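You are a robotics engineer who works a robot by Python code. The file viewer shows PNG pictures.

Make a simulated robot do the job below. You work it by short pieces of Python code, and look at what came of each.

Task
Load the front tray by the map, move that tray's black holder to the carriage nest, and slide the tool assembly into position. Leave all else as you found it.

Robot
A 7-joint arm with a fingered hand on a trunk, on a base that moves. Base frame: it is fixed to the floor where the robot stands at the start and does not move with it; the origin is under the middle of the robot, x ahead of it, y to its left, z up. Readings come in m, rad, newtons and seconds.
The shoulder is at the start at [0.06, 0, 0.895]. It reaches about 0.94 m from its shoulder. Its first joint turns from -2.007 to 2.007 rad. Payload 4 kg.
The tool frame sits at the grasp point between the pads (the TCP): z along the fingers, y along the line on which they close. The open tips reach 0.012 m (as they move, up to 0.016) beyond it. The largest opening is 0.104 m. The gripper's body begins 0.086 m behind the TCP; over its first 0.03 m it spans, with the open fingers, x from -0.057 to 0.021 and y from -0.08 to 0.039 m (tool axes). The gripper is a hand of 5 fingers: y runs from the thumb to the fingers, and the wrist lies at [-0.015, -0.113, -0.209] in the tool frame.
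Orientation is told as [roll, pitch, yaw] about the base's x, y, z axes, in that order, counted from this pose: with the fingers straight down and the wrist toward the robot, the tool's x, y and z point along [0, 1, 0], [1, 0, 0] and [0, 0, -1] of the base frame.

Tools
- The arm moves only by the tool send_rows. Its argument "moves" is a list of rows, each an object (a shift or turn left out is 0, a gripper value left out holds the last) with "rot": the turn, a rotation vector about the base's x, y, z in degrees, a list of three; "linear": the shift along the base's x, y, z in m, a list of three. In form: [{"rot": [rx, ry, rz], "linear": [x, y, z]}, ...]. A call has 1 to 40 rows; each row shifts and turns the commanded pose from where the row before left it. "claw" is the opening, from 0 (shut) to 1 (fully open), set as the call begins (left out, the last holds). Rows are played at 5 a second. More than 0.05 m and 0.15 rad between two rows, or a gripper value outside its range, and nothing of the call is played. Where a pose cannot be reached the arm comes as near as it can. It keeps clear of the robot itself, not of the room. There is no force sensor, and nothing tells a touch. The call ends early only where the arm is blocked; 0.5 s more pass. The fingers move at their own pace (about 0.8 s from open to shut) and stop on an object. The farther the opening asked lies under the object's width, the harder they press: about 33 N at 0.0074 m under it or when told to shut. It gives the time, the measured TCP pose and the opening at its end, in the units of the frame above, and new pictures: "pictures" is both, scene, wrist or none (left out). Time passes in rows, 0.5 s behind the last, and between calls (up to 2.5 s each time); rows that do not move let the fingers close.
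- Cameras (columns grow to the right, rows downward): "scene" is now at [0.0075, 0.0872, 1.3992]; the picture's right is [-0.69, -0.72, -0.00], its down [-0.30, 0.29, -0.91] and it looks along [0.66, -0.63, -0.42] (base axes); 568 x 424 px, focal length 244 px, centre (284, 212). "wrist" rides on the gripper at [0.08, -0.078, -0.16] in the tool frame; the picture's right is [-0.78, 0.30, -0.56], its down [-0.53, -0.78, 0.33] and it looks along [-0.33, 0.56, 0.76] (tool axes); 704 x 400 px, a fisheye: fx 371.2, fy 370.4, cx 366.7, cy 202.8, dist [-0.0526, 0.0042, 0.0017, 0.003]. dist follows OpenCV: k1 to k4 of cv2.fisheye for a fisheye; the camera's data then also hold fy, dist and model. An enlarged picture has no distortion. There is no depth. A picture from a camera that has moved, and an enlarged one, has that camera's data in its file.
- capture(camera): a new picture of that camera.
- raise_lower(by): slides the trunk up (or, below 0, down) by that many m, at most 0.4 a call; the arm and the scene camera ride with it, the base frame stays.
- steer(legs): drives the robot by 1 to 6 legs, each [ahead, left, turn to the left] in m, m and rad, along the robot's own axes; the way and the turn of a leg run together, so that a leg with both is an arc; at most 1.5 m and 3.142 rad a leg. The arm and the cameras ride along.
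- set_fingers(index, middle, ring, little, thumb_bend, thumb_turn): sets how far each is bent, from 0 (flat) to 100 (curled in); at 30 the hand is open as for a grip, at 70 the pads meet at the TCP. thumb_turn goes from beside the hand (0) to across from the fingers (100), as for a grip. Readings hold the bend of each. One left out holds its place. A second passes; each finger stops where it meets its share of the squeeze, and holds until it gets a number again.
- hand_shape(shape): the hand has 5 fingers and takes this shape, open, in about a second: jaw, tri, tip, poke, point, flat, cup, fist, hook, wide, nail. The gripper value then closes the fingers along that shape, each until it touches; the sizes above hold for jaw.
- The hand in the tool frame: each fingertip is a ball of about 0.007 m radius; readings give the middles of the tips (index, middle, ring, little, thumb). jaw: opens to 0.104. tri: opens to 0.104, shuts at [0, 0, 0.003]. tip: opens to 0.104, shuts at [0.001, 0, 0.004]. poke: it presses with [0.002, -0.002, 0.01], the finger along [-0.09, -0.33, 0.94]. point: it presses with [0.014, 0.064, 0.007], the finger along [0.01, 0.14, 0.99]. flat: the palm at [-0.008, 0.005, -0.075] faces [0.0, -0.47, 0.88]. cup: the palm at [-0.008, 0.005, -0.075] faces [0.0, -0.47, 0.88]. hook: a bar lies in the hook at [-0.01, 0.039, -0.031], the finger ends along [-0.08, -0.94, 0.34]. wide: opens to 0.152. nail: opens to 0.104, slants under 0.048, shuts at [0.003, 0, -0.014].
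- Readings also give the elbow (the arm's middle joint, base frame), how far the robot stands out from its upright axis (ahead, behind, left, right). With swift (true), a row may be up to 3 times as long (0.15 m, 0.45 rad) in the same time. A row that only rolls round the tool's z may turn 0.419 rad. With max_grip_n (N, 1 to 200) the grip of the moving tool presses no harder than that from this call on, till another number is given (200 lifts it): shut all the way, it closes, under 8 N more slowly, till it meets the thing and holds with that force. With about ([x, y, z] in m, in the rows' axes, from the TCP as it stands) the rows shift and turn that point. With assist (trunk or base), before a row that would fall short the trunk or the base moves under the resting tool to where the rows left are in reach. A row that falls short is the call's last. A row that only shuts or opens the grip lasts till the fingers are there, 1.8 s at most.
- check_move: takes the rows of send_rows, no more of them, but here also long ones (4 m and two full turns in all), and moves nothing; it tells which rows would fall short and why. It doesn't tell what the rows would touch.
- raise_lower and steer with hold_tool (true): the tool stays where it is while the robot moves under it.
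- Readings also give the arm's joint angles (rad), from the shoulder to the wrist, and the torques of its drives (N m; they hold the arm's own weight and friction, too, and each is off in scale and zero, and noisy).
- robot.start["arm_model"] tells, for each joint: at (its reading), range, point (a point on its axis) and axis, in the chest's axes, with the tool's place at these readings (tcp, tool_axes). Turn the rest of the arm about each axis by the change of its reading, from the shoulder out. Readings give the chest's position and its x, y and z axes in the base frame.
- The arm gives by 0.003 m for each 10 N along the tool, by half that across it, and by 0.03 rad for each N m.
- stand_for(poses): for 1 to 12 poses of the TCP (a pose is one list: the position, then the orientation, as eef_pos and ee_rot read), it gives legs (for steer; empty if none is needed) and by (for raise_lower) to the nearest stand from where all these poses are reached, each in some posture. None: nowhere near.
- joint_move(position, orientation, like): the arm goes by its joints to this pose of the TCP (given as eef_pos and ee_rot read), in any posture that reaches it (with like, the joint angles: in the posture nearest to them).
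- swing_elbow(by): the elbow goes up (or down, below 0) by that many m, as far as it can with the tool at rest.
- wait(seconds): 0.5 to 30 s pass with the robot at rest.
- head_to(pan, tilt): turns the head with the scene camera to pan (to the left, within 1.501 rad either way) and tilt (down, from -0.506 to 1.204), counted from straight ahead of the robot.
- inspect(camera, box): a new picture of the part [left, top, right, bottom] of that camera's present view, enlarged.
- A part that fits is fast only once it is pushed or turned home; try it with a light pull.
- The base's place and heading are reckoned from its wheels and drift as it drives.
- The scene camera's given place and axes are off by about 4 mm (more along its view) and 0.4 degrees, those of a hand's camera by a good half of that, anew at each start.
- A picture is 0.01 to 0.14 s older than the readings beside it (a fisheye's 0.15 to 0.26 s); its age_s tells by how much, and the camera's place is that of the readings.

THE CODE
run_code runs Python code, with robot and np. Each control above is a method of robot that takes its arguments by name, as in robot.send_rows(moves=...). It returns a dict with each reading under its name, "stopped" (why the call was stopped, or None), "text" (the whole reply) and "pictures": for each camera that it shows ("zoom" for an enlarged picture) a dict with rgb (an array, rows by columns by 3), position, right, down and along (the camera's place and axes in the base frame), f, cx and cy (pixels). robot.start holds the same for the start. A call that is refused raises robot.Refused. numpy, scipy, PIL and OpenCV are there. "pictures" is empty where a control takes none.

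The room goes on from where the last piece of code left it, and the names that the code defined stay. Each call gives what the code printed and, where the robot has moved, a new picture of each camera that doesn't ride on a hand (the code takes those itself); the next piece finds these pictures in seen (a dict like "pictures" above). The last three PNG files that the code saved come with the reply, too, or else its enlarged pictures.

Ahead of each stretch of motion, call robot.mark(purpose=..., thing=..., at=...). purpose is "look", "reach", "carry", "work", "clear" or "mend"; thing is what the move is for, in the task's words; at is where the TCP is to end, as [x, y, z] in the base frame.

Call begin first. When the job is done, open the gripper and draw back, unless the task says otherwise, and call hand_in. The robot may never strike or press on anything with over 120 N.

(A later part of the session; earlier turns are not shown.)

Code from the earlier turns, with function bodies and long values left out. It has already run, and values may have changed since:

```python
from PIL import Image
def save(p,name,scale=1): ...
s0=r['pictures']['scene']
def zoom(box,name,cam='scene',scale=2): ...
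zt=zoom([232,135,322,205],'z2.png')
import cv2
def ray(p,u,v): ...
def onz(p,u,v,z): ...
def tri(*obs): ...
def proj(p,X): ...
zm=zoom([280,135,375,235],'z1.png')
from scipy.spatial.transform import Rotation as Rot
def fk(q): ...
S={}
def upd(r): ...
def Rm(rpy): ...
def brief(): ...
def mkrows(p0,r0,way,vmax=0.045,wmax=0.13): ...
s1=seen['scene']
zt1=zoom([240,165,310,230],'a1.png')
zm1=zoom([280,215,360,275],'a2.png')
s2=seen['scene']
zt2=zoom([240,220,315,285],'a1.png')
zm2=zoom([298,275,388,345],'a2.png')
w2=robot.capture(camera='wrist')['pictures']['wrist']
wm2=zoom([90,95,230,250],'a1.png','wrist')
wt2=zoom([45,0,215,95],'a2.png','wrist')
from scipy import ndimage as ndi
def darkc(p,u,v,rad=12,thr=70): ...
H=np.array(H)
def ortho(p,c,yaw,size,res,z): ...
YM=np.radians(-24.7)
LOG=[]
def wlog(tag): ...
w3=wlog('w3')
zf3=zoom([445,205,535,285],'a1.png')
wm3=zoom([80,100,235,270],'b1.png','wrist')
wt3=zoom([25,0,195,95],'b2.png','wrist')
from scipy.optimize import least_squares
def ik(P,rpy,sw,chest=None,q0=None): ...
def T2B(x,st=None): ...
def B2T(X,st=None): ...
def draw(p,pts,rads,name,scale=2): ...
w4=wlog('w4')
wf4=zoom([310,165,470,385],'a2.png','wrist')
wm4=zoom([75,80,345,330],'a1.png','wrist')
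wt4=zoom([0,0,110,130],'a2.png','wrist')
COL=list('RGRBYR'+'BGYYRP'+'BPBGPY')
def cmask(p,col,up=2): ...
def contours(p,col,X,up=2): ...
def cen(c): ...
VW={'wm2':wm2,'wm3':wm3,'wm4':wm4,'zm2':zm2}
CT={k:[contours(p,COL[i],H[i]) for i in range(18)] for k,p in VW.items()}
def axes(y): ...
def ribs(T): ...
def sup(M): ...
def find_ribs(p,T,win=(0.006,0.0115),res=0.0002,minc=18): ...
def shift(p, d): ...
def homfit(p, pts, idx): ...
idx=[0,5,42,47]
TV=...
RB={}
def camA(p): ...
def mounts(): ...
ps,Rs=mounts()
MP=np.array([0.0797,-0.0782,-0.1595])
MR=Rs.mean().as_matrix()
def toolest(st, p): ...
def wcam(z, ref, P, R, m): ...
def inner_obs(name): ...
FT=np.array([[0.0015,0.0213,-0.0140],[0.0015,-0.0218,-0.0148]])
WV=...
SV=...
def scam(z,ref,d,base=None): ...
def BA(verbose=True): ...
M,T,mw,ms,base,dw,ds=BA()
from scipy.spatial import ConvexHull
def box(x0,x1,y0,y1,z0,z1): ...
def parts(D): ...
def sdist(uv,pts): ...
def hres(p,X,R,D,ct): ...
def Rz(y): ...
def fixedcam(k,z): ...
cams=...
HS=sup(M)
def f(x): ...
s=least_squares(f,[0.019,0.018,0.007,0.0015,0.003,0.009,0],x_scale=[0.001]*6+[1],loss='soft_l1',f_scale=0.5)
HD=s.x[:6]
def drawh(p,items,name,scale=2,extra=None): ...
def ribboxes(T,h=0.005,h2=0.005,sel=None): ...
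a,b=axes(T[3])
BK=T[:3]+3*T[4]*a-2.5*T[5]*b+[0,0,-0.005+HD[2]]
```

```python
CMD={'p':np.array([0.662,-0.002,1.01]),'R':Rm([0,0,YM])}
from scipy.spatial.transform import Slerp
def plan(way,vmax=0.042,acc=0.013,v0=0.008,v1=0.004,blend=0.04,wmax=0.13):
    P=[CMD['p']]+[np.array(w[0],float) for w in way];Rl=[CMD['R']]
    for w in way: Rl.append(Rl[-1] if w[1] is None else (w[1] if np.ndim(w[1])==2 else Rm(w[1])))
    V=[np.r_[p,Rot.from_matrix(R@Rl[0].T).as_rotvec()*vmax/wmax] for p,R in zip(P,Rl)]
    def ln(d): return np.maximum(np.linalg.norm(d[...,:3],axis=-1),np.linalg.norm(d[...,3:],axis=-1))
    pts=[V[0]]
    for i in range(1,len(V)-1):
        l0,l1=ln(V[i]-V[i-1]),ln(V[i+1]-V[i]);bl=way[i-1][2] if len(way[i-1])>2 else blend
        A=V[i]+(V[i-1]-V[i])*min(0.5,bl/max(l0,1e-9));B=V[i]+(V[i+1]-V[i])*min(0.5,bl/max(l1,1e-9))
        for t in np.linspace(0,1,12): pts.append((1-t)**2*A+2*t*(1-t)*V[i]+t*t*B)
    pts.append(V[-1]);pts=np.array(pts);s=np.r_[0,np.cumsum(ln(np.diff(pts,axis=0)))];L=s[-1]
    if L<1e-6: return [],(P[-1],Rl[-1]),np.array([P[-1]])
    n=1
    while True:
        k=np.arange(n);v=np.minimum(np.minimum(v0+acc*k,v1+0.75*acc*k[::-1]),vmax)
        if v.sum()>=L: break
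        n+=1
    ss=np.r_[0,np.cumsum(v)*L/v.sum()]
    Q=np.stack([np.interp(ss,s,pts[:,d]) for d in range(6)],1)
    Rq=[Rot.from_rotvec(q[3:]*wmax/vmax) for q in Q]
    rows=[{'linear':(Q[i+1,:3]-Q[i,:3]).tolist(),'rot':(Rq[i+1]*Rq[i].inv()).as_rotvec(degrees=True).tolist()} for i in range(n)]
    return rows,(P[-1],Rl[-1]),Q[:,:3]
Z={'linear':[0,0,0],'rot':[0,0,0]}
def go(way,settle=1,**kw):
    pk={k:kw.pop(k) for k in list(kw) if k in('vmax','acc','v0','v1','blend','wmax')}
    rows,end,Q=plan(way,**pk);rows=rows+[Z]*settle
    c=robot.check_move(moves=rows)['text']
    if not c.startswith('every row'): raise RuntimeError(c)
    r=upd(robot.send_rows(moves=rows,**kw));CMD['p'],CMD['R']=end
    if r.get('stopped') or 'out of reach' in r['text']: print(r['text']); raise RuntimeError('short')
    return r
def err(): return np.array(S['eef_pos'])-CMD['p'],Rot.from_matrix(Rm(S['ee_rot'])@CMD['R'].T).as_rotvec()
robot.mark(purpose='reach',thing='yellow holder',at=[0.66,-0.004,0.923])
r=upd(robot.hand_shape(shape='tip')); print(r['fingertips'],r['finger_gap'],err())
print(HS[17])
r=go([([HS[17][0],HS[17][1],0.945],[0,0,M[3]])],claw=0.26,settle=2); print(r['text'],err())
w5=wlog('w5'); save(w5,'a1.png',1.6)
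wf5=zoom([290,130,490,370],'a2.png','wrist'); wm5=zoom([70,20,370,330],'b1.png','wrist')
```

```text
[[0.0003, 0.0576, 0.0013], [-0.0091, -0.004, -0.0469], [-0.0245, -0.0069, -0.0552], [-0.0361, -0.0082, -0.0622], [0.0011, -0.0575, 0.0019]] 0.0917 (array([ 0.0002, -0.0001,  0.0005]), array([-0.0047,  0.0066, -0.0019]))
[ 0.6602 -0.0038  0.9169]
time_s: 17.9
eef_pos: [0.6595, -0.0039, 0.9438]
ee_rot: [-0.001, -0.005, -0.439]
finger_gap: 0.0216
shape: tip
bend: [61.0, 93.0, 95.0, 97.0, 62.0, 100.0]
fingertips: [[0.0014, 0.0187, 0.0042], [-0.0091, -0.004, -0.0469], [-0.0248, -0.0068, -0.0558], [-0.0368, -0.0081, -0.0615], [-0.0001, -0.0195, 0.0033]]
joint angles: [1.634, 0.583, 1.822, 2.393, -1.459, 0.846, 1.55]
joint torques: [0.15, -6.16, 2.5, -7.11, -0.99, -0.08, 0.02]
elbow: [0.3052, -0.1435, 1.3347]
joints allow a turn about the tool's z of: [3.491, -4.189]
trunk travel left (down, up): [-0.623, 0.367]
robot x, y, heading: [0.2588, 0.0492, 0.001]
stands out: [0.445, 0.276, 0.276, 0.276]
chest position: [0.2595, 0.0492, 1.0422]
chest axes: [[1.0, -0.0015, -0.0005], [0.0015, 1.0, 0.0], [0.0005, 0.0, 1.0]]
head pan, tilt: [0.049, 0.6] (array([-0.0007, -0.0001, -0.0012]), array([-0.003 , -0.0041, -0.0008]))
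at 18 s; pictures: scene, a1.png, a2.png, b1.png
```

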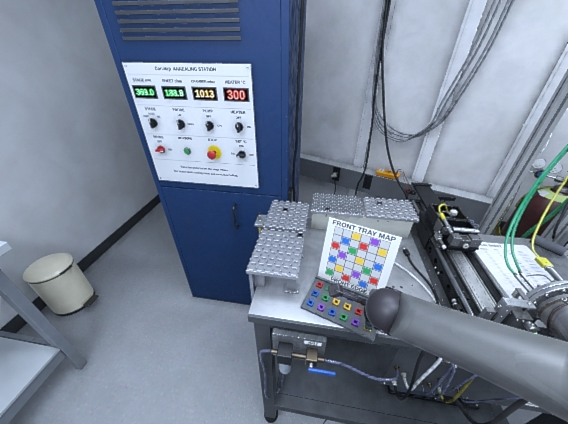

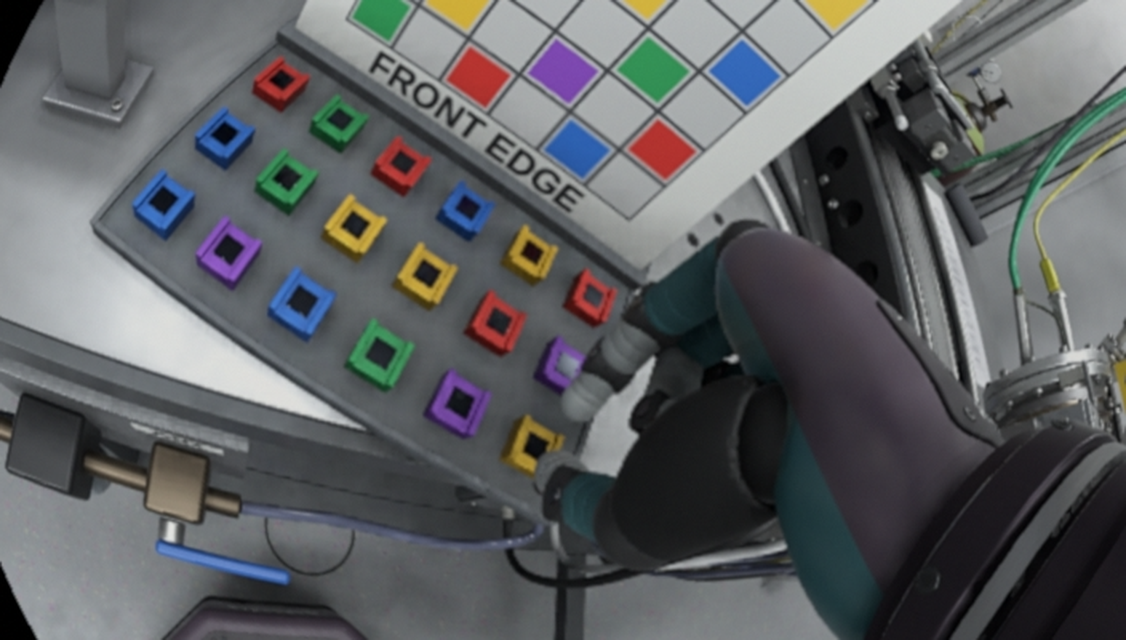

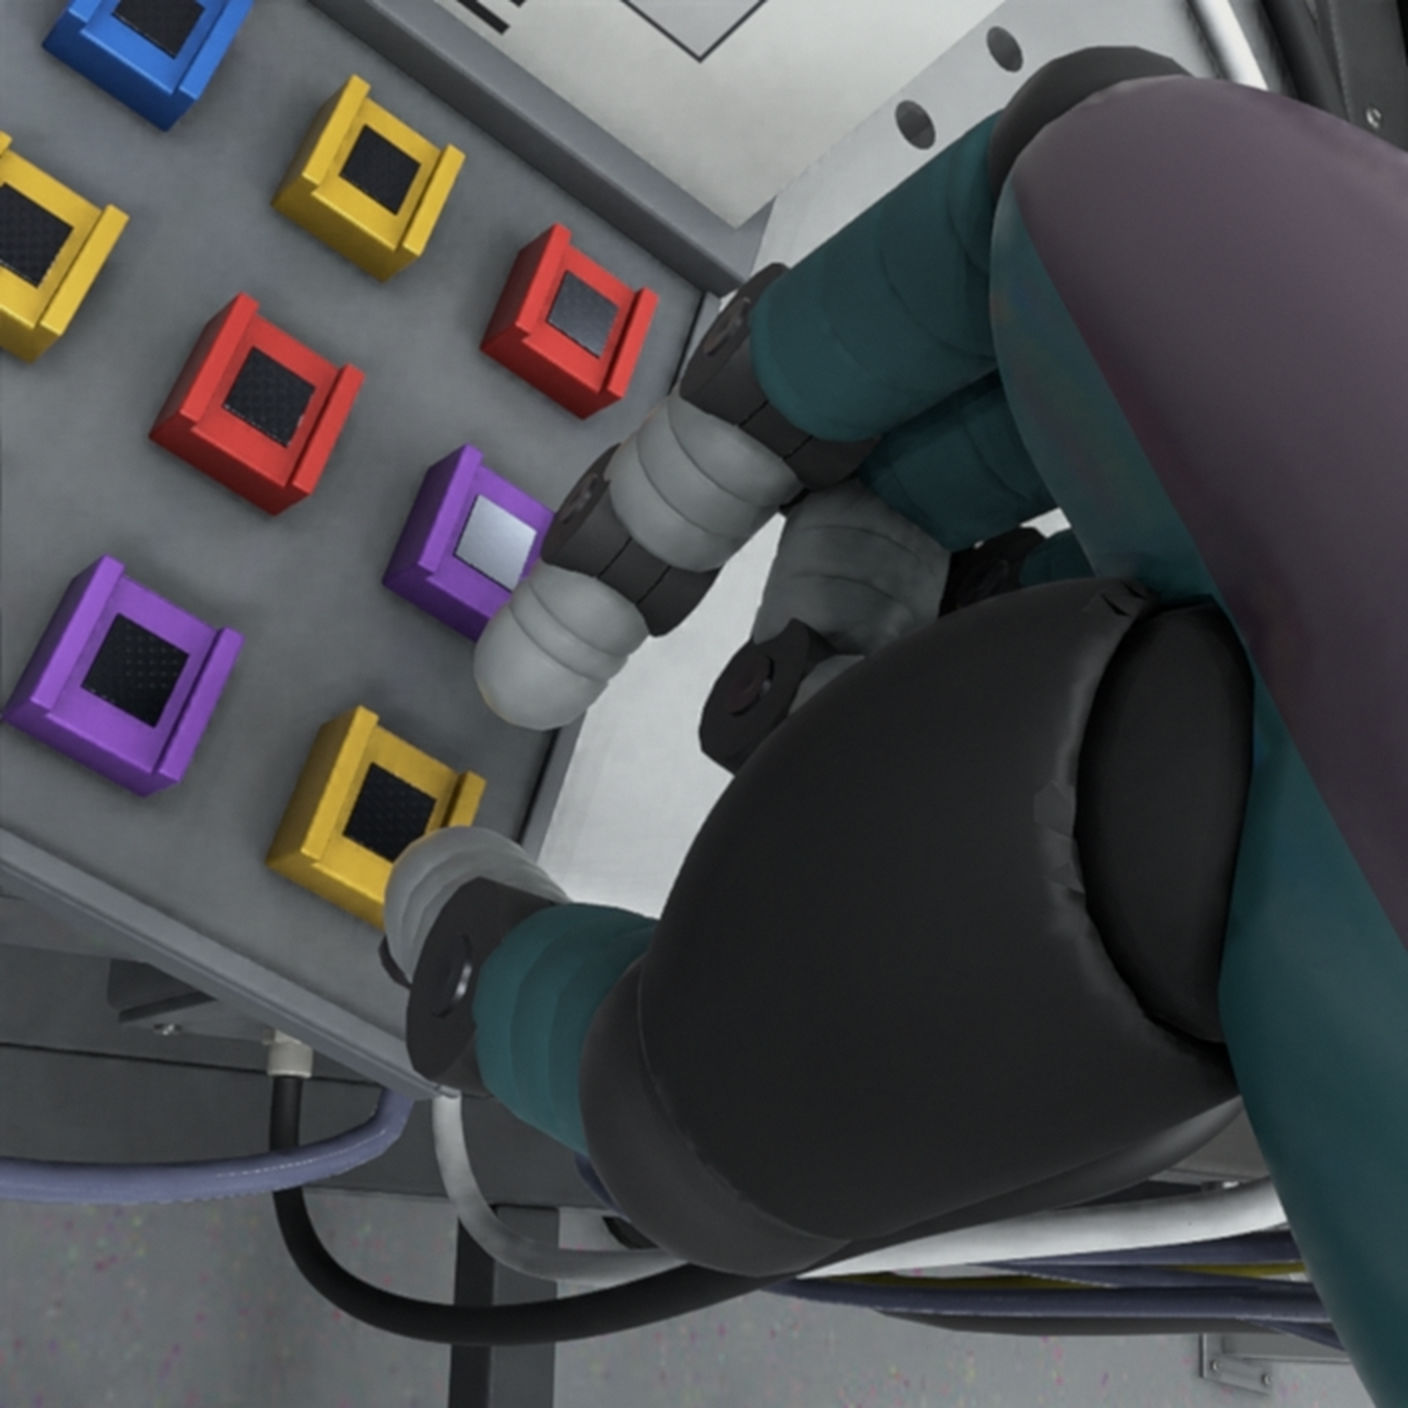

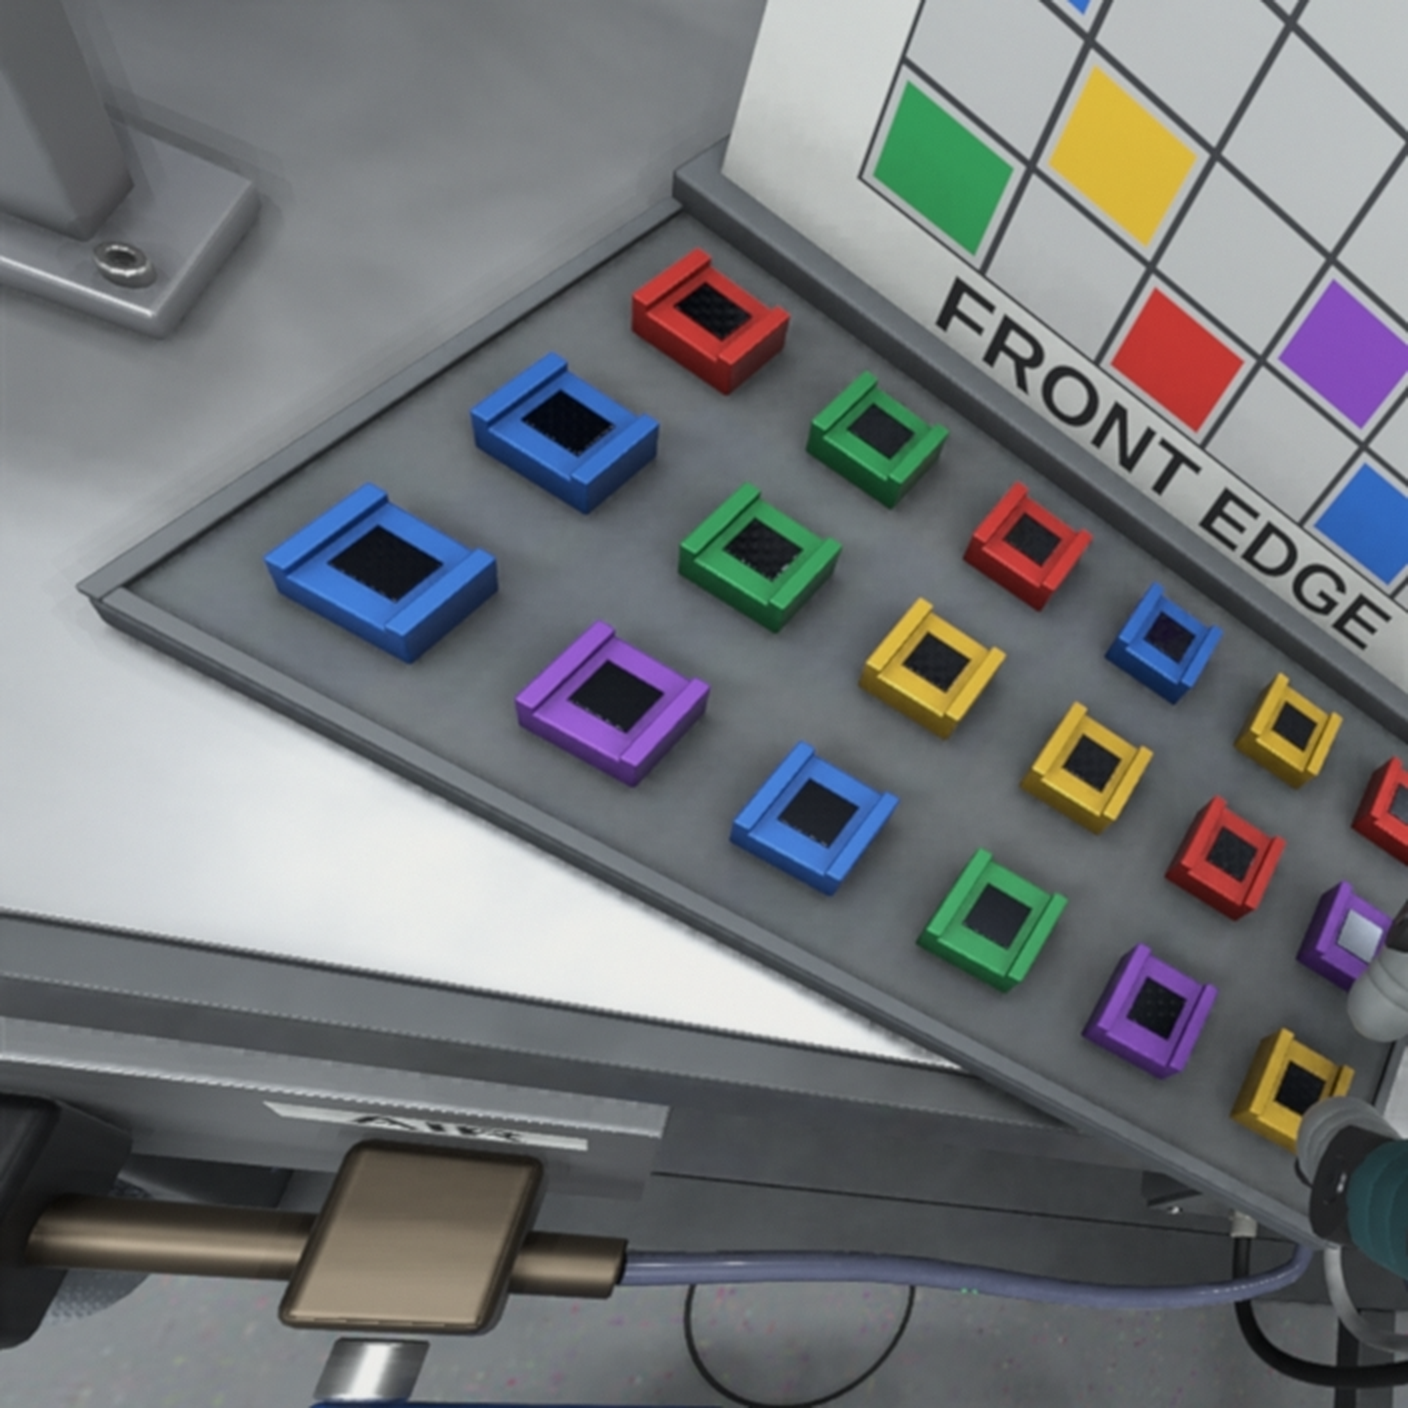

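```python
def sup_obs(z,cam,idxs):
    o={};HS=sup(M)
    for i in idxs:
        uv=proj(cam,HS[i])
        if not(15<uv[0]<z['rgb'].shape[1]-15 and 15<uv[1]<z['rgb'].shape[0]-15): continue
        c=contours(cam,COL[i],HS[i])[1]
        if c is None: continue
        sq=proj(cam,HS[i]+parts(HD)[1]@Rz(M[3]).T).astype(np.float32)
        ratio=cv2.contourArea(c.astype(np.float32))/cv2.contourArea(sq)
        if 0.85<ratio<1.25: o[i]=cen(c)+(proj(cam,HS[i])-cen(sq))
    return o
def nowcam(z,ref,st=None):
    P,R=toolest(st or S,ref);return wcam(z,ref,P,R,mw)
WV.append(dict(st=dict(S),ref=w5,obs=[(z,'S',sup_obs(z,nowcam(z,w5),range(17))) for z in(wm5,wf5)]))
print([len(o[2]) for o in WV[-1]['obs']])
# the scene picture of the fingers was taken while they were still closing: use that reading
import inspect as _i
FT3=np.array([[0.0029,0.0149,-0.0159],[0.0011,-0.0177,-0.0153]])
def BA(verbose=True):
    nw,ns=len(WV),len(SV)
    te=[toolest(v['st'],v['ref']) for v in WV]
    def un(x): return x[:6],x[6:12],x[12:18],x[18:24],x[24:27],x[27:27+6*nw].reshape(nw,6),x[27+6*nw:].reshape(ns,6)
    def f(x,rep=False):
        M,T,mw,ms,base,dw,ds=un(x);pts={'S':sup(M),'T':ribs(T)};res=[];rp=[]
        for v,(P,R),d in zip(WV,te,dw):
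            P=P+d[:3];R=Rot.from_rotvec(d[3:]).as_matrix()@R
            for z,k,o in v['obs']:
                if not o: continue
                c=wcam(z,v['ref'],P,R,mw);e=proj(c,pts[k][list(o)])-np.array(list(o.values()))
                res.append(e.ravel()/0.5);rp.append(float(round(e.std(),2)))
        for v,d in zip(SV,ds):
            for z,k,o in v['obs']:
                if not o: continue
                c=scam(z,v['ref'],ms+d,base if v['old'] else None);e=proj(c,pts[k][list(o)])-np.array(list(o.values()))
                res.append(e.ravel()/0.8);rp.append(float(round(e.std(),2)))
        c=wcam(wf4,w4,np.zeros(3),np.eye(3),mw);e=proj(c,FT)-np.array([[640,378],[508,808]])/2;res.append(e.ravel()/4);rp.append(e.round(1).tolist())
        c=wcam(wf5,w5,np.zeros(3),np.eye(3),mw);e=proj(c,np.array([0.001,0.0187,0.004]))-np.array([537,668])/2;res.append(e.ravel()/4);rp.append(e.round(1).tolist())
        P,R=te[1];P=P+dw[1][:3];R=Rot.from_rotvec(dw[1][3:]).as_matrix()@R
        c=scam(zf3,s2,ms);e=proj(c,P+FT3@R.T)-np.array([[298,492],[365,605]])/2;res.append(e.ravel()/8);rp.append(e.round(1).tolist())
        sw=np.tile(np.r_[[0.0006]*3,[0.0013]*3],(nw,1));sw[:3]*=2.5
        res+=[mw/np.r_[[0.0025]*3,[0.004]*3],ms/np.r_[0.004,0.004,0.008,[0.007]*3],base/[0.004,0.004,0.004],(dw/sw).ravel(),(ds/np.r_[[0.0005]*3,[0.0007]*3]).ravel()]
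        return rp if rep else np.concatenate(res)
    x0=np.r_[M,T,mw,ms,base,np.zeros(6*nw+6*ns)]
    s=least_squares(f,x0,x_scale=0.001,loss='soft_l1',f_scale=2.5)
    sd=np.sqrt(np.diag(np.linalg.inv(s.jac.T@s.jac)))
    out=un(s.x)
    if verbose:
        for n,a,b in zip(['M','T','mw','ms','base'],out,un(sd)): print(n,np.round(a,5).tolist(),'+-',b)
        print(out[5],f(s.x,True))
    return out
M,T,mw,ms,base,dw,ds=BA();HS=sup(M)
ct=wcam(wf5,w5,np.zeros(3),np.eye(3),mw)
def onx(c,u,v,x):
    o,d=ray(c,u/2,v/2);return o+d*(x-o[0])/d[0]
print('DIP',onx(ct,578,500,0.0105),'PIP',onx(ct,730,328,0.013),'thumb IP',onx(ct,452,978,0.012))
print('knuckle outline',[onx(ct,1120,46,x) for x in(0.0,0.008,0.016)],[onx(ct,1040,70,x) for x in(0.008,0.016)])
c4=fixedcam(2,w4);c2=fixedcam(0,w2);cs=scam(s2,s2,ms+ds[2])
a,b=axes(M[3])
def inM(X): return np.array([(X-HS[2])@a,(X-M[:3])@b,X[2]-M[2]])
pts=[tri((fixedcam(2,wm4),791/2,151/2),(fixedcam(3,wm5),861/2,178/2),(fixedcam(0,wm2),932/2,260/2),(fixedcam(1,wm3),907/2,198/2)),
 tri((fixedcam(3,wf5),702/2,59/2),(fixedcam(0,wm2),1364/2,839/2),(scam(zm2,s2,ms+ds[2]),958/2,211/2)),
 tri((fixedcam(0,wt2),1393/2,687/2),(fixedcam(2,wt4),1397/2,408/2),(scam(zm,s0,ms+ds[0],base),434/2,37/2)),
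 tri((c2,495/1.6,187/1.6),(c4,875/1.6,63/1.6),(scam(zm,s0,ms+ds[0],base),929/2,115/2))]
for X,e in pts: print(X,e,inM(X))
```

```text
[14, 4]
M [0.72865, 0.05487, 0.9174, -0.43788, 0.037, 0.03299] +- [0.0009 0.0012 0.0017 0.0032 0.0001 0.0001]
T [0.85829, 0.24754, 1.00297, -0.12024, 0.02741, 0.02466] +- [0.0014 0.0015 0.0017 0.0032 0.0001 0.0001]
mw [0.00069, 0.00044, -0.00182, 0.0013, -0.0006, -0.00076] +- [0.0009 0.001  0.0016 0.0022 0.0017 0.0025]
ms [0.00119, -0.00432, -0.00656, 0.00048, 0.00462, 0.00145] +- [0.0019 0.0015 0.0022 0.0009 0.0027 0.002 ]
base [-0.00107, 0.00031, -0.00035] +- [0.0011 0.0013 0.0011]
[[-0.0015 -0.002  -0.0006 -0.0009 -0.0015 -0.0004]
 [ 0.0009 -0.0006 -0.0011 -0.0008  0.0013 -0.0005]
 [-0.0006 -0.      0.0003  0.0006 -0.0002  0.0011]
 [ 0.0002  0.0004  0.0001  0.0003  0.0001  0.0001]] [0.07, 0.09, 0.08, 0.11, 0.12, 0.14, 0.12, 0.1, 0.15, 0.16, 0.15, 0.15, 0.11, 0.13, [[2.0, 0.6], [-2.2, 3.6]], [2.8, -23.9], [[-8.0, -1.1], [10.7, 13.9]]]
DIP [ 0.0105  0.0218 -0.0141] PIP [ 0.013   0.0312 -0.0373] thumb IP [ 0.012  -0.0302 -0.0255]
knuckle outline [array([-0.    ,  0.0603, -0.0666]), array([ 0.008 ,  0.0466, -0.0761]), array([ 0.016 ,  0.0328, -0.0855])] [array([ 0.008 ,  0.0502, -0.0665]), array([ 0.016 ,  0.0361, -0.077 ])]
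[0.8252 0.095  0.9345] [0.0001, 0.0001, 0.0001, 0.0001] [0.0334 0.0773 0.0171]
[ 0.7596 -0.0458  0.9348] [0.0002, 0.0003, 0.0002] [ 0.0337 -0.078   0.0174]
[0.8785 0.0955 1.1189] [0.0003, 0.0004, 0.0003] [0.0815 0.1003 0.2015]
[ 0.7934 -0.0851  1.1195] [0.0006, 0.0002, 0.0006] [ 0.0811 -0.0993  0.2021]
at 18 s; pictures: none, as the robot has not moved
```

```python
r=upd(robot.wait(seconds=0.5)); print(r['fingertips'],r['finger_gap'],r['bend'],err())
w6=wlog('w6'); wf6=zoom([310,220,430,340],'a2.png','wrist')
ct=wcam(wf6,w6,np.zeros(3),np.eye(3),mw)
draw(ct,np.array(S['fingertips'])[[0,4]],[0.006,0.0075],'a2.png')
```

```text
[[0.0, 0.0209, 0.0043], [-0.0091, -0.004, -0.0469], [-0.0255, -0.0066, -0.0549], [-0.0368, -0.0081, -0.0615], [0.0001, -0.0212, 0.0044]] 0.0267 [59.0, 93.0, 95.0, 96.0, 60.0, 100.0] (array([-0.0007, -0.0001, -0.0011]), array([-0.003 , -0.0041, -0.0008]))
at 18 s; pictures: scene, a2.png
```

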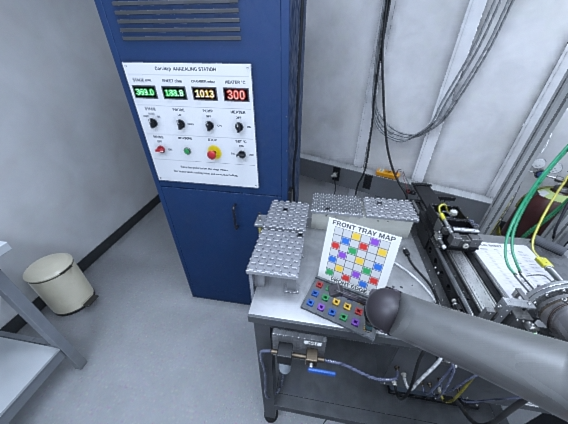

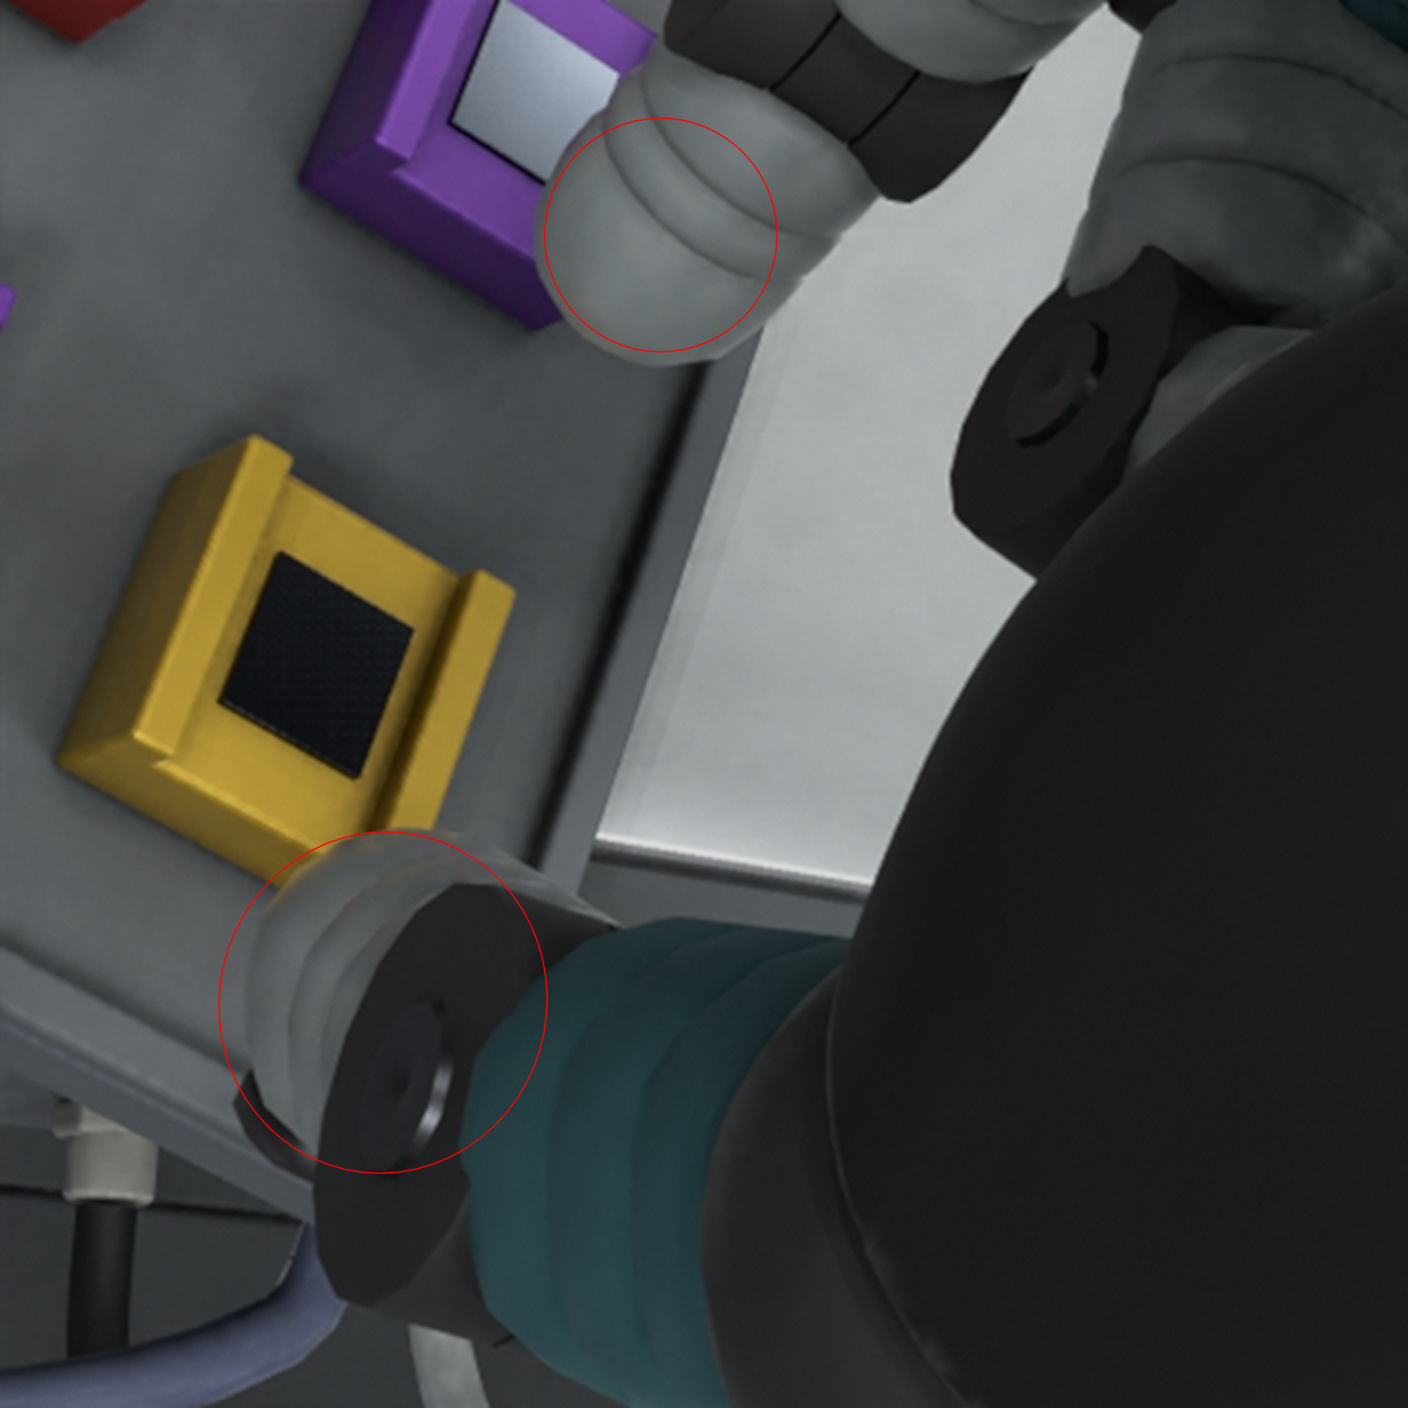

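```python
r=go([([HS[17][0]+0.0004,HS[17][1]-0.0003,0.9235],None)],settle=0,v0=0.006,v1=0.003,acc=0.004); print(err(),r['fingertips'],r['joint torques'])
r=upd(robot.send_rows(moves=[Z],claw=0.0,max_grip_n=5)); print(r['text'],err())
w7=wlog('w7'); wf7=zoom([310,200,430,320],'a2.png','wrist'); wm7=zoom([70,0,370,330],'b1.png','wrist')
ct=wcam(wf7,w7,np.zeros(3),np.eye(3),mw)
draw(ct,np.array(S['fingertips'])[[0,4]],[0.0065,0.0075],'a2.png')
```

```text
(array([-0.0007,  0.0008,  0.0002]), array([-0.003 , -0.0041, -0.0008])) [[0.0, 0.0209, 0.0043], [-0.0091, -0.004, -0.0469], [-0.0255, -0.0066, -0.0549], [-0.0368, -0.0081, -0.0615], [0.0001, -0.0212, 0.0044]] [-0.41, -7.55, 2.63, -6.78, -1.13, 0.01, -0.13]
time_s: 21.2
eef_pos: [0.6615, -0.0048, 0.9245]
ee_rot: [-0.001, -0.005, -0.439]
finger_gap: 0.0111
shape: tip
bend: [70.0, 96.0, 98.0, 99.0, 66.0, 100.0]
fingertips: [[0.0015, 0.0072, 0.0025], [-0.0091, -0.0025, -0.0512], [-0.0249, -0.0065, -0.0596], [-0.0359, -0.008, -0.0666], [0.0, -0.0103, 0.0023]]
joint angles: [1.545, 0.578, 1.698, 2.414, -1.56, 0.812, 1.641]
joint torques: [0.67, -6.57, 1.99, -5.47, -0.65, 0.05, -0.02]
elbow: [0.3222, -0.1407, 1.3346]
joints allow a turn about the tool's z of: [3.665, -4.363]
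trunk travel left (down, up): [-0.623, 0.367]
robot x, y, heading: [0.2588, 0.0492, 0.001]
stands out: [0.445, 0.276, 0.276, 0.276]
chest position: [0.2594, 0.0492, 1.0426]
chest axes: [[1.0, -0.0015, -0.0004], [0.0015, 1.0, 0.0], [0.0004, 0.0, 1.0]]
head pan, tilt: [0.049, 0.6] (array([ 0.0009, -0.0004,  0.001 ]), array([-0.003 , -0.0041, -0.0008]))
at 21 s; pictures: scene, b1.png, a2.png
```

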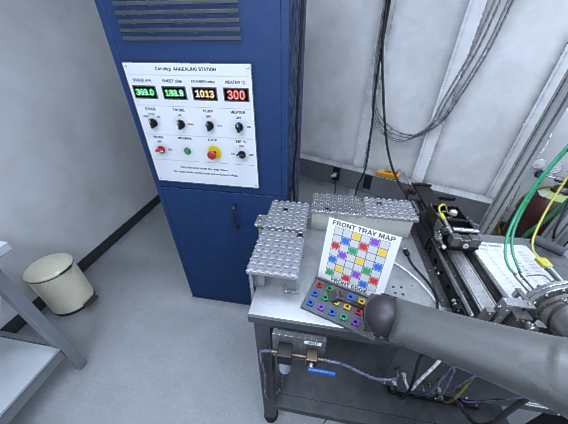

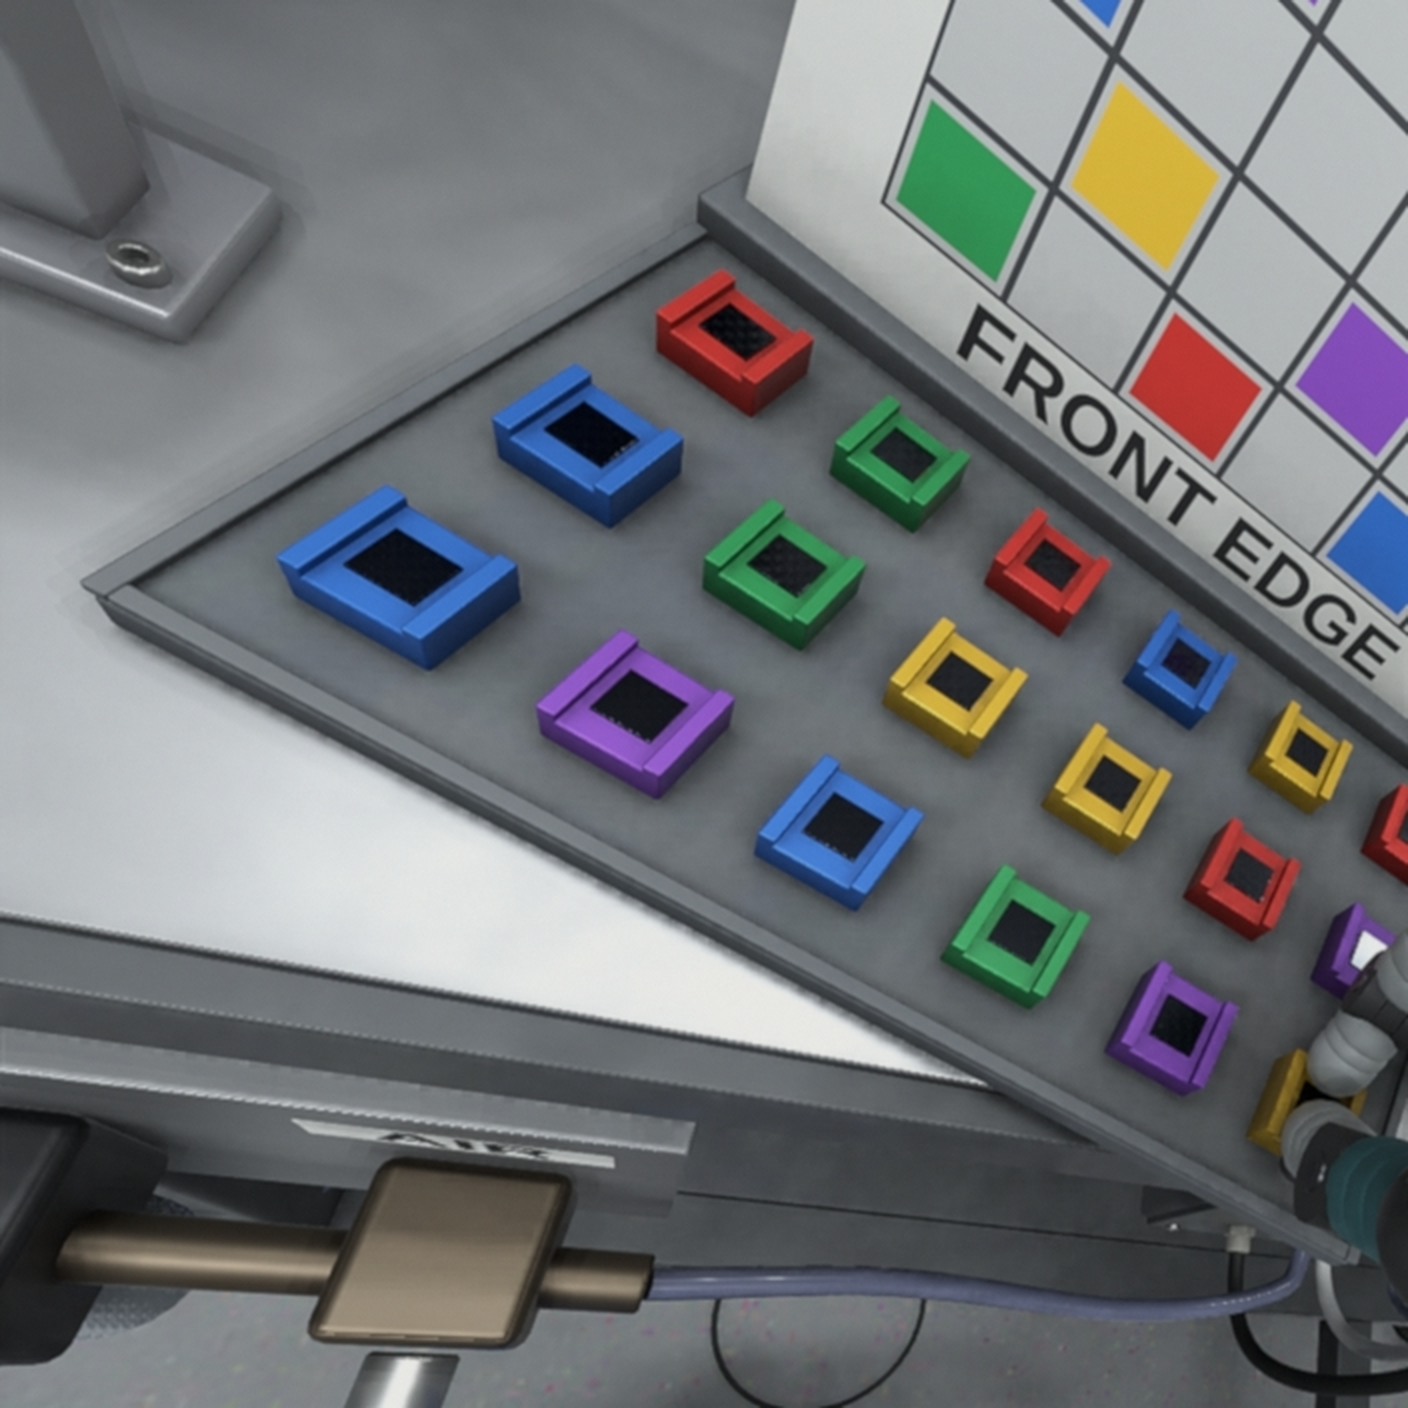

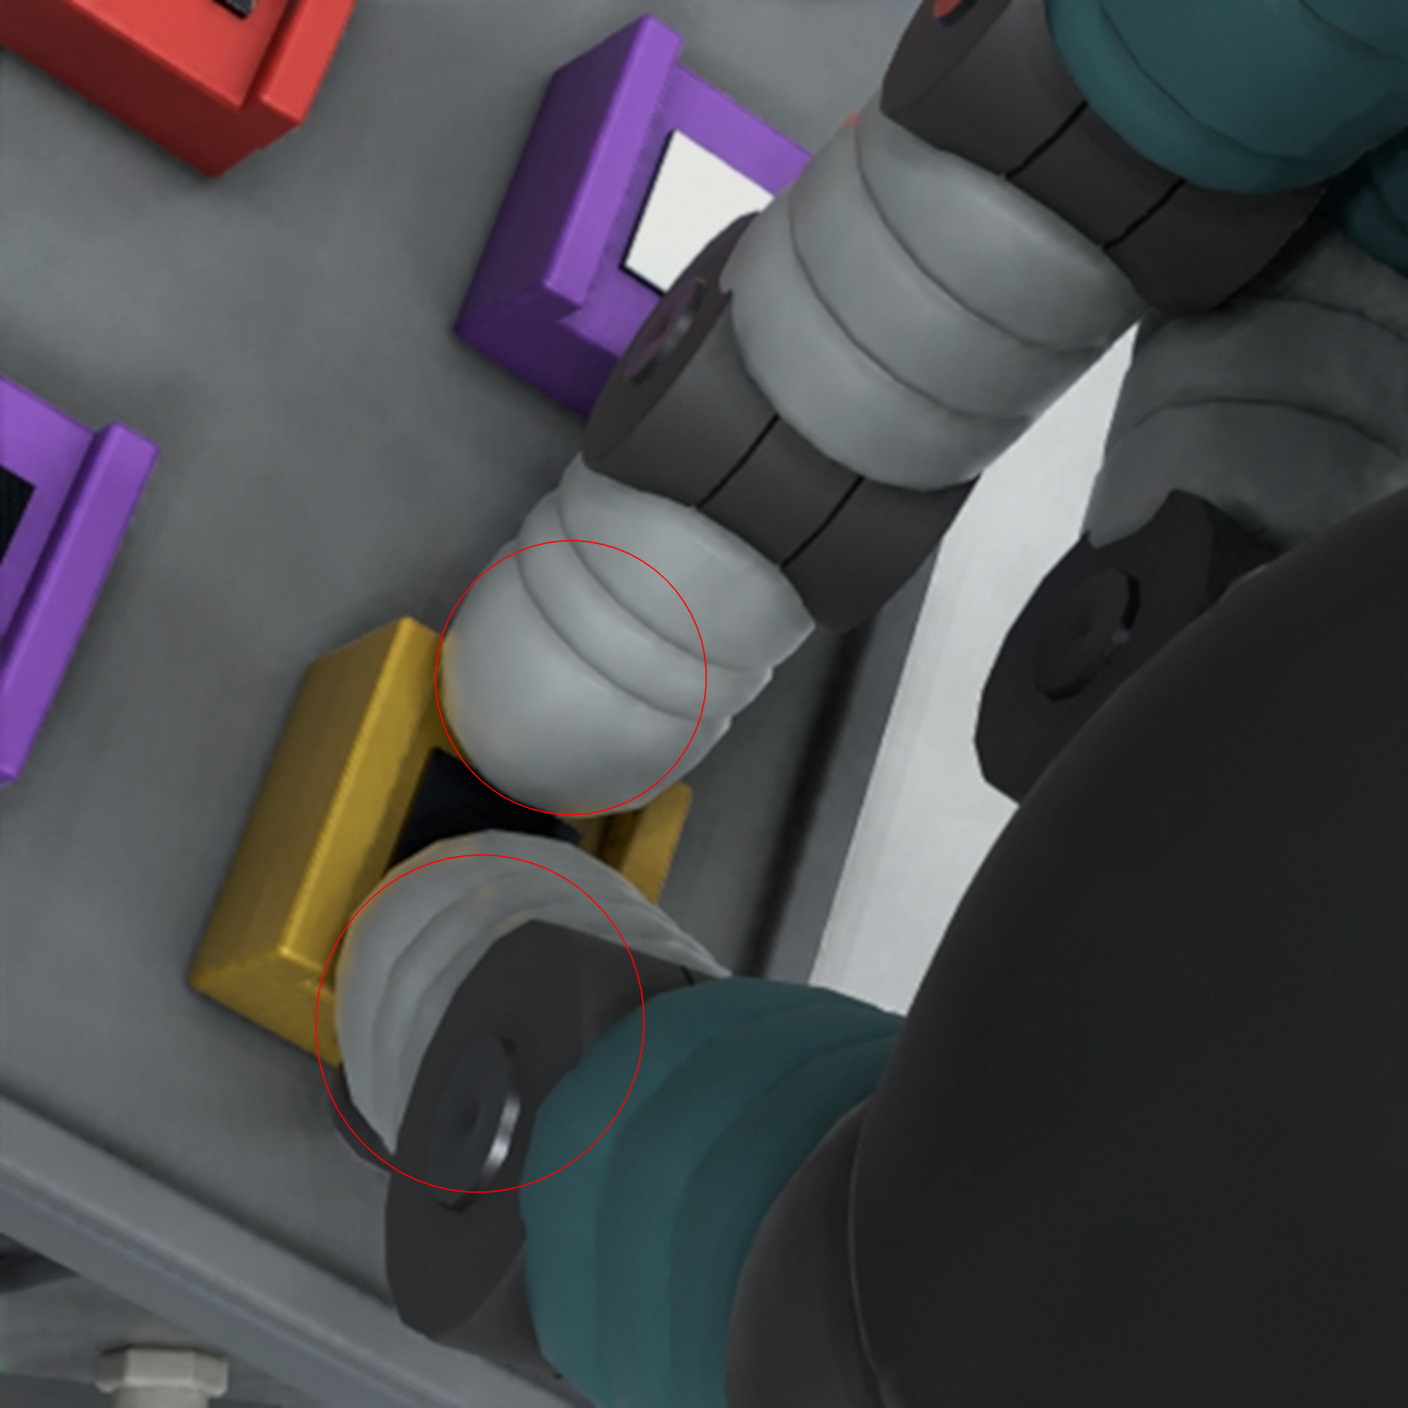

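```python
def pnp(obs,ref,st=None,prior=True):
    # obs: [(zoom, Nx3 points, Nx2 px)] -> tool pose
    P,R=toolest(st or S,ref)
    def f(d):
        r=[(proj(wcam(z,ref,P+d[:3],Rot.from_rotvec(d[3:]).as_matrix()@R,mw),X)-uv).ravel()/0.3 for z,X,uv in obs if len(X)]
        return np.concatenate(r+[d/np.r_[[0.0012]*3,[0.002]*3]])
    s=least_squares(f,np.zeros(6),x_scale=0.001,loss='soft_l1',f_scale=2)
    return P+s.x[:3],Rot.from_rotvec(s.x[3:]).as_matrix()@R,s.x,0.3*np.std(s.fun[:-6]) if len(s.fun)>6 else 0
o=sup_obs(wm7,nowcam(wm7,w7),range(17))
P,R,d,e=pnp([(wm7,HS[list(o)],np.array(list(o.values())))],w7); print(len(o),P,d,e)
print('holder in tool',(HS[17]-P)@R)
c=wcam(wf7,w7,P,R,mw); drawh(c,[(HS[17],Rz(M[3])),(HS[11],Rz(M[3]))],'a1.png')
```

```text
14 [ 0.6611 -0.0047  0.9245] [-0.0005  0.      0.0002 -0.0001  0.0002  0.0002] 0.10007433264450621
holder in tool [ 0.0001 -0.0011  0.0071]
at 21 s; pictures: a1.png
```

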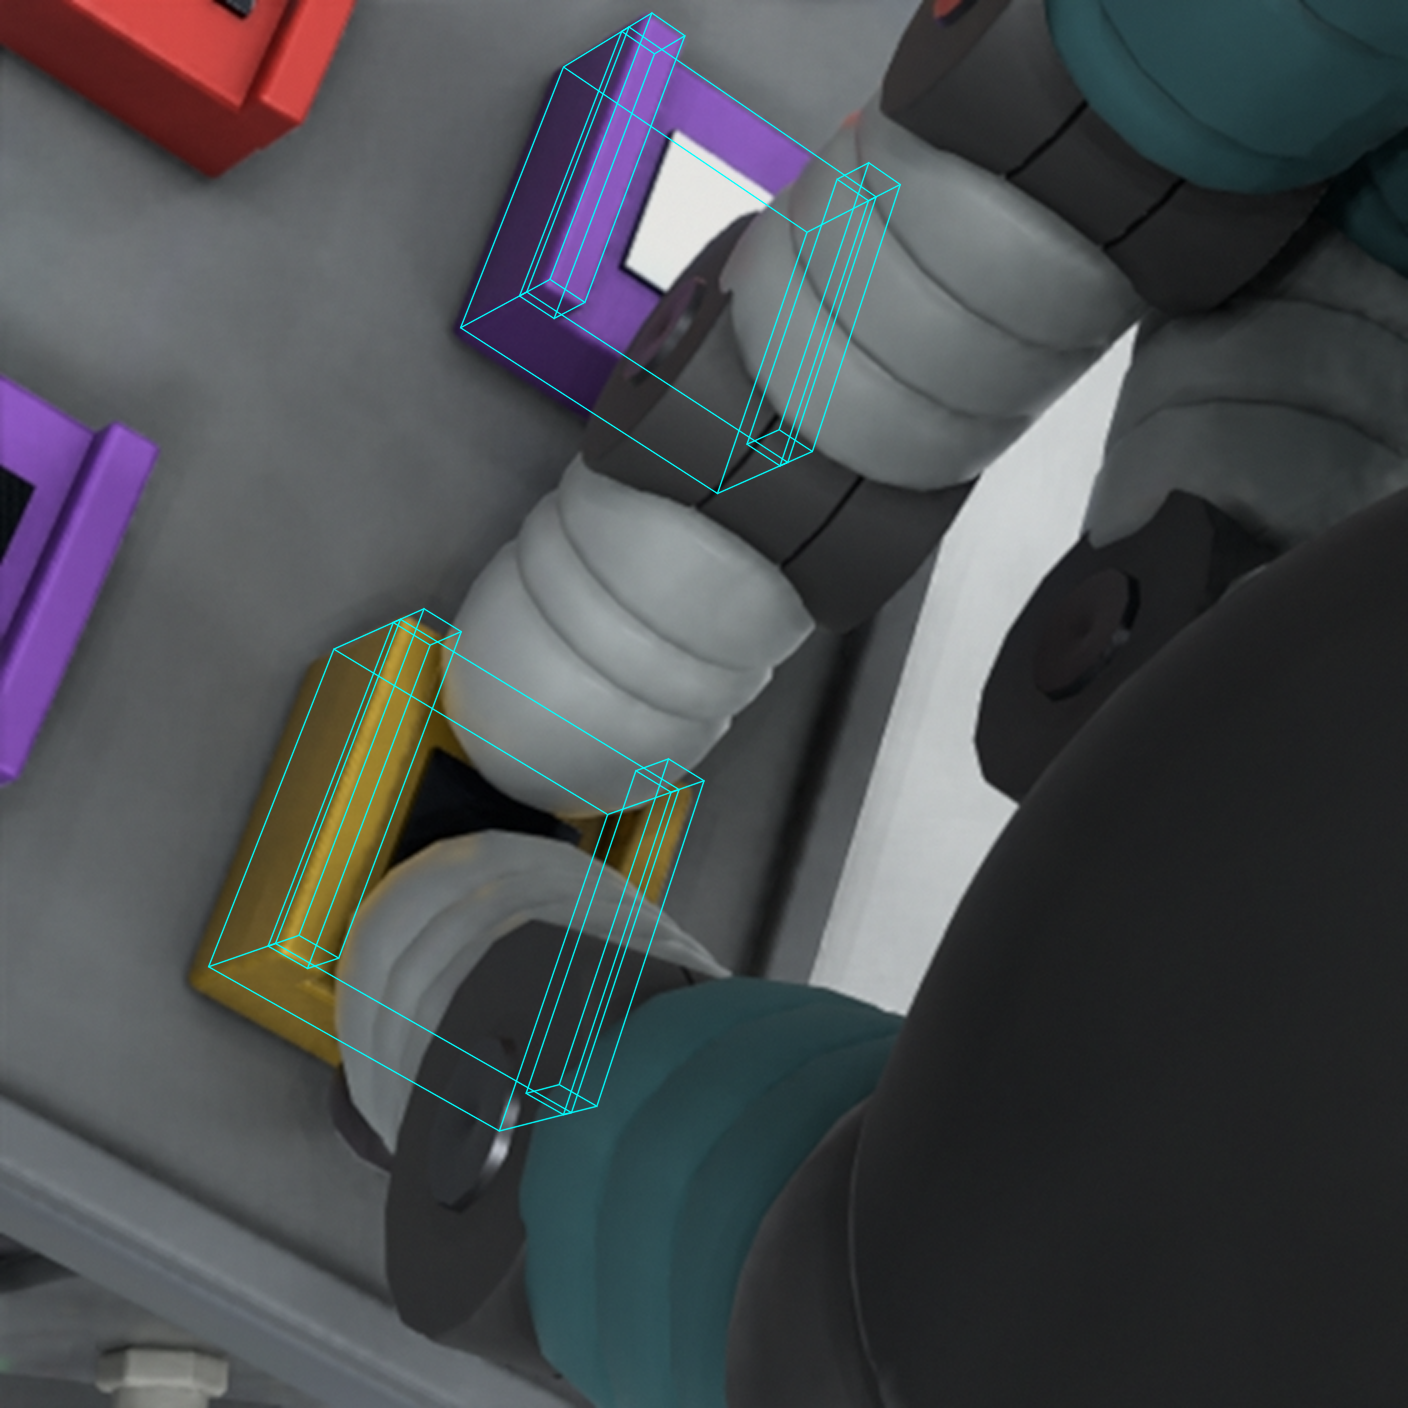

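```python
robot.mark(purpose='mend',thing='yellow holder',at=[0.66,-0.0035,0.92])
r=upd(robot.send_rows(moves=[Z],claw=0.22)); print(r['fingertips'],r['finger_gap'],err())
r=go([([0.6598,-0.0035,0.9200],None)],settle=1,v0=0.003,v1=0.002,acc=0.002); print(err(),r['fingertips'],r['finger_gap'],r['joint torques'])
w8=wlog('w8'); wf8=zoom([310,200,430,320],'a1.png','wrist'); wm8=zoom([70,0,370,330],'b1.png','wrist')
o=sup_obs(wm8,nowcam(wm8,w8),range(17))
P,R,d,e=pnp([(wm8,HS[list(o)],np.array(list(o.values())))],w8); print(len(o),P,d,e,'holder in tool',(HS[17]-P)@R)
drawh(wcam(wf8,w8,P,R,mw),[(HS[17],Rz(M[3])),(HS[11],Rz(M[3]))],'a1.png')
```

```text
[[-0.0007, 0.0184, 0.0043], [-0.0081, -0.0044, -0.0471], [-0.0246, -0.0061, -0.0557], [-0.0367, -0.0079, -0.0623], [0.0006, -0.0199, 0.0028]] 0.0244 (array([-0.0002, -0.0002, -0.0003]), array([-0.003 , -0.0041, -0.0008]))
(array([0.0008, 0.0008, 0.0016]), array([-0.004 , -0.0014,  0.0002])) [[-0.0007, 0.0184, 0.0043], [-0.0081, -0.0044, -0.0471], [-0.0246, -0.0061, -0.0557], [-0.0367, -0.0079, -0.0623], [0.0002, -0.0193, 0.0034]] 0.0242 [-0.21, -6.77, 1.64, -5.58, -0.57, 0.03, -0.06]
14 [ 0.6606 -0.0038  0.9221] [ 0.0001 -0.0011  0.0004 -0.0001 -0.0012 -0.0005] 0.10896575467703873 holder in tool [-0.0005 -0.0003  0.0047]
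at 23 s; pictures: scene, b1.png, a1.png
```

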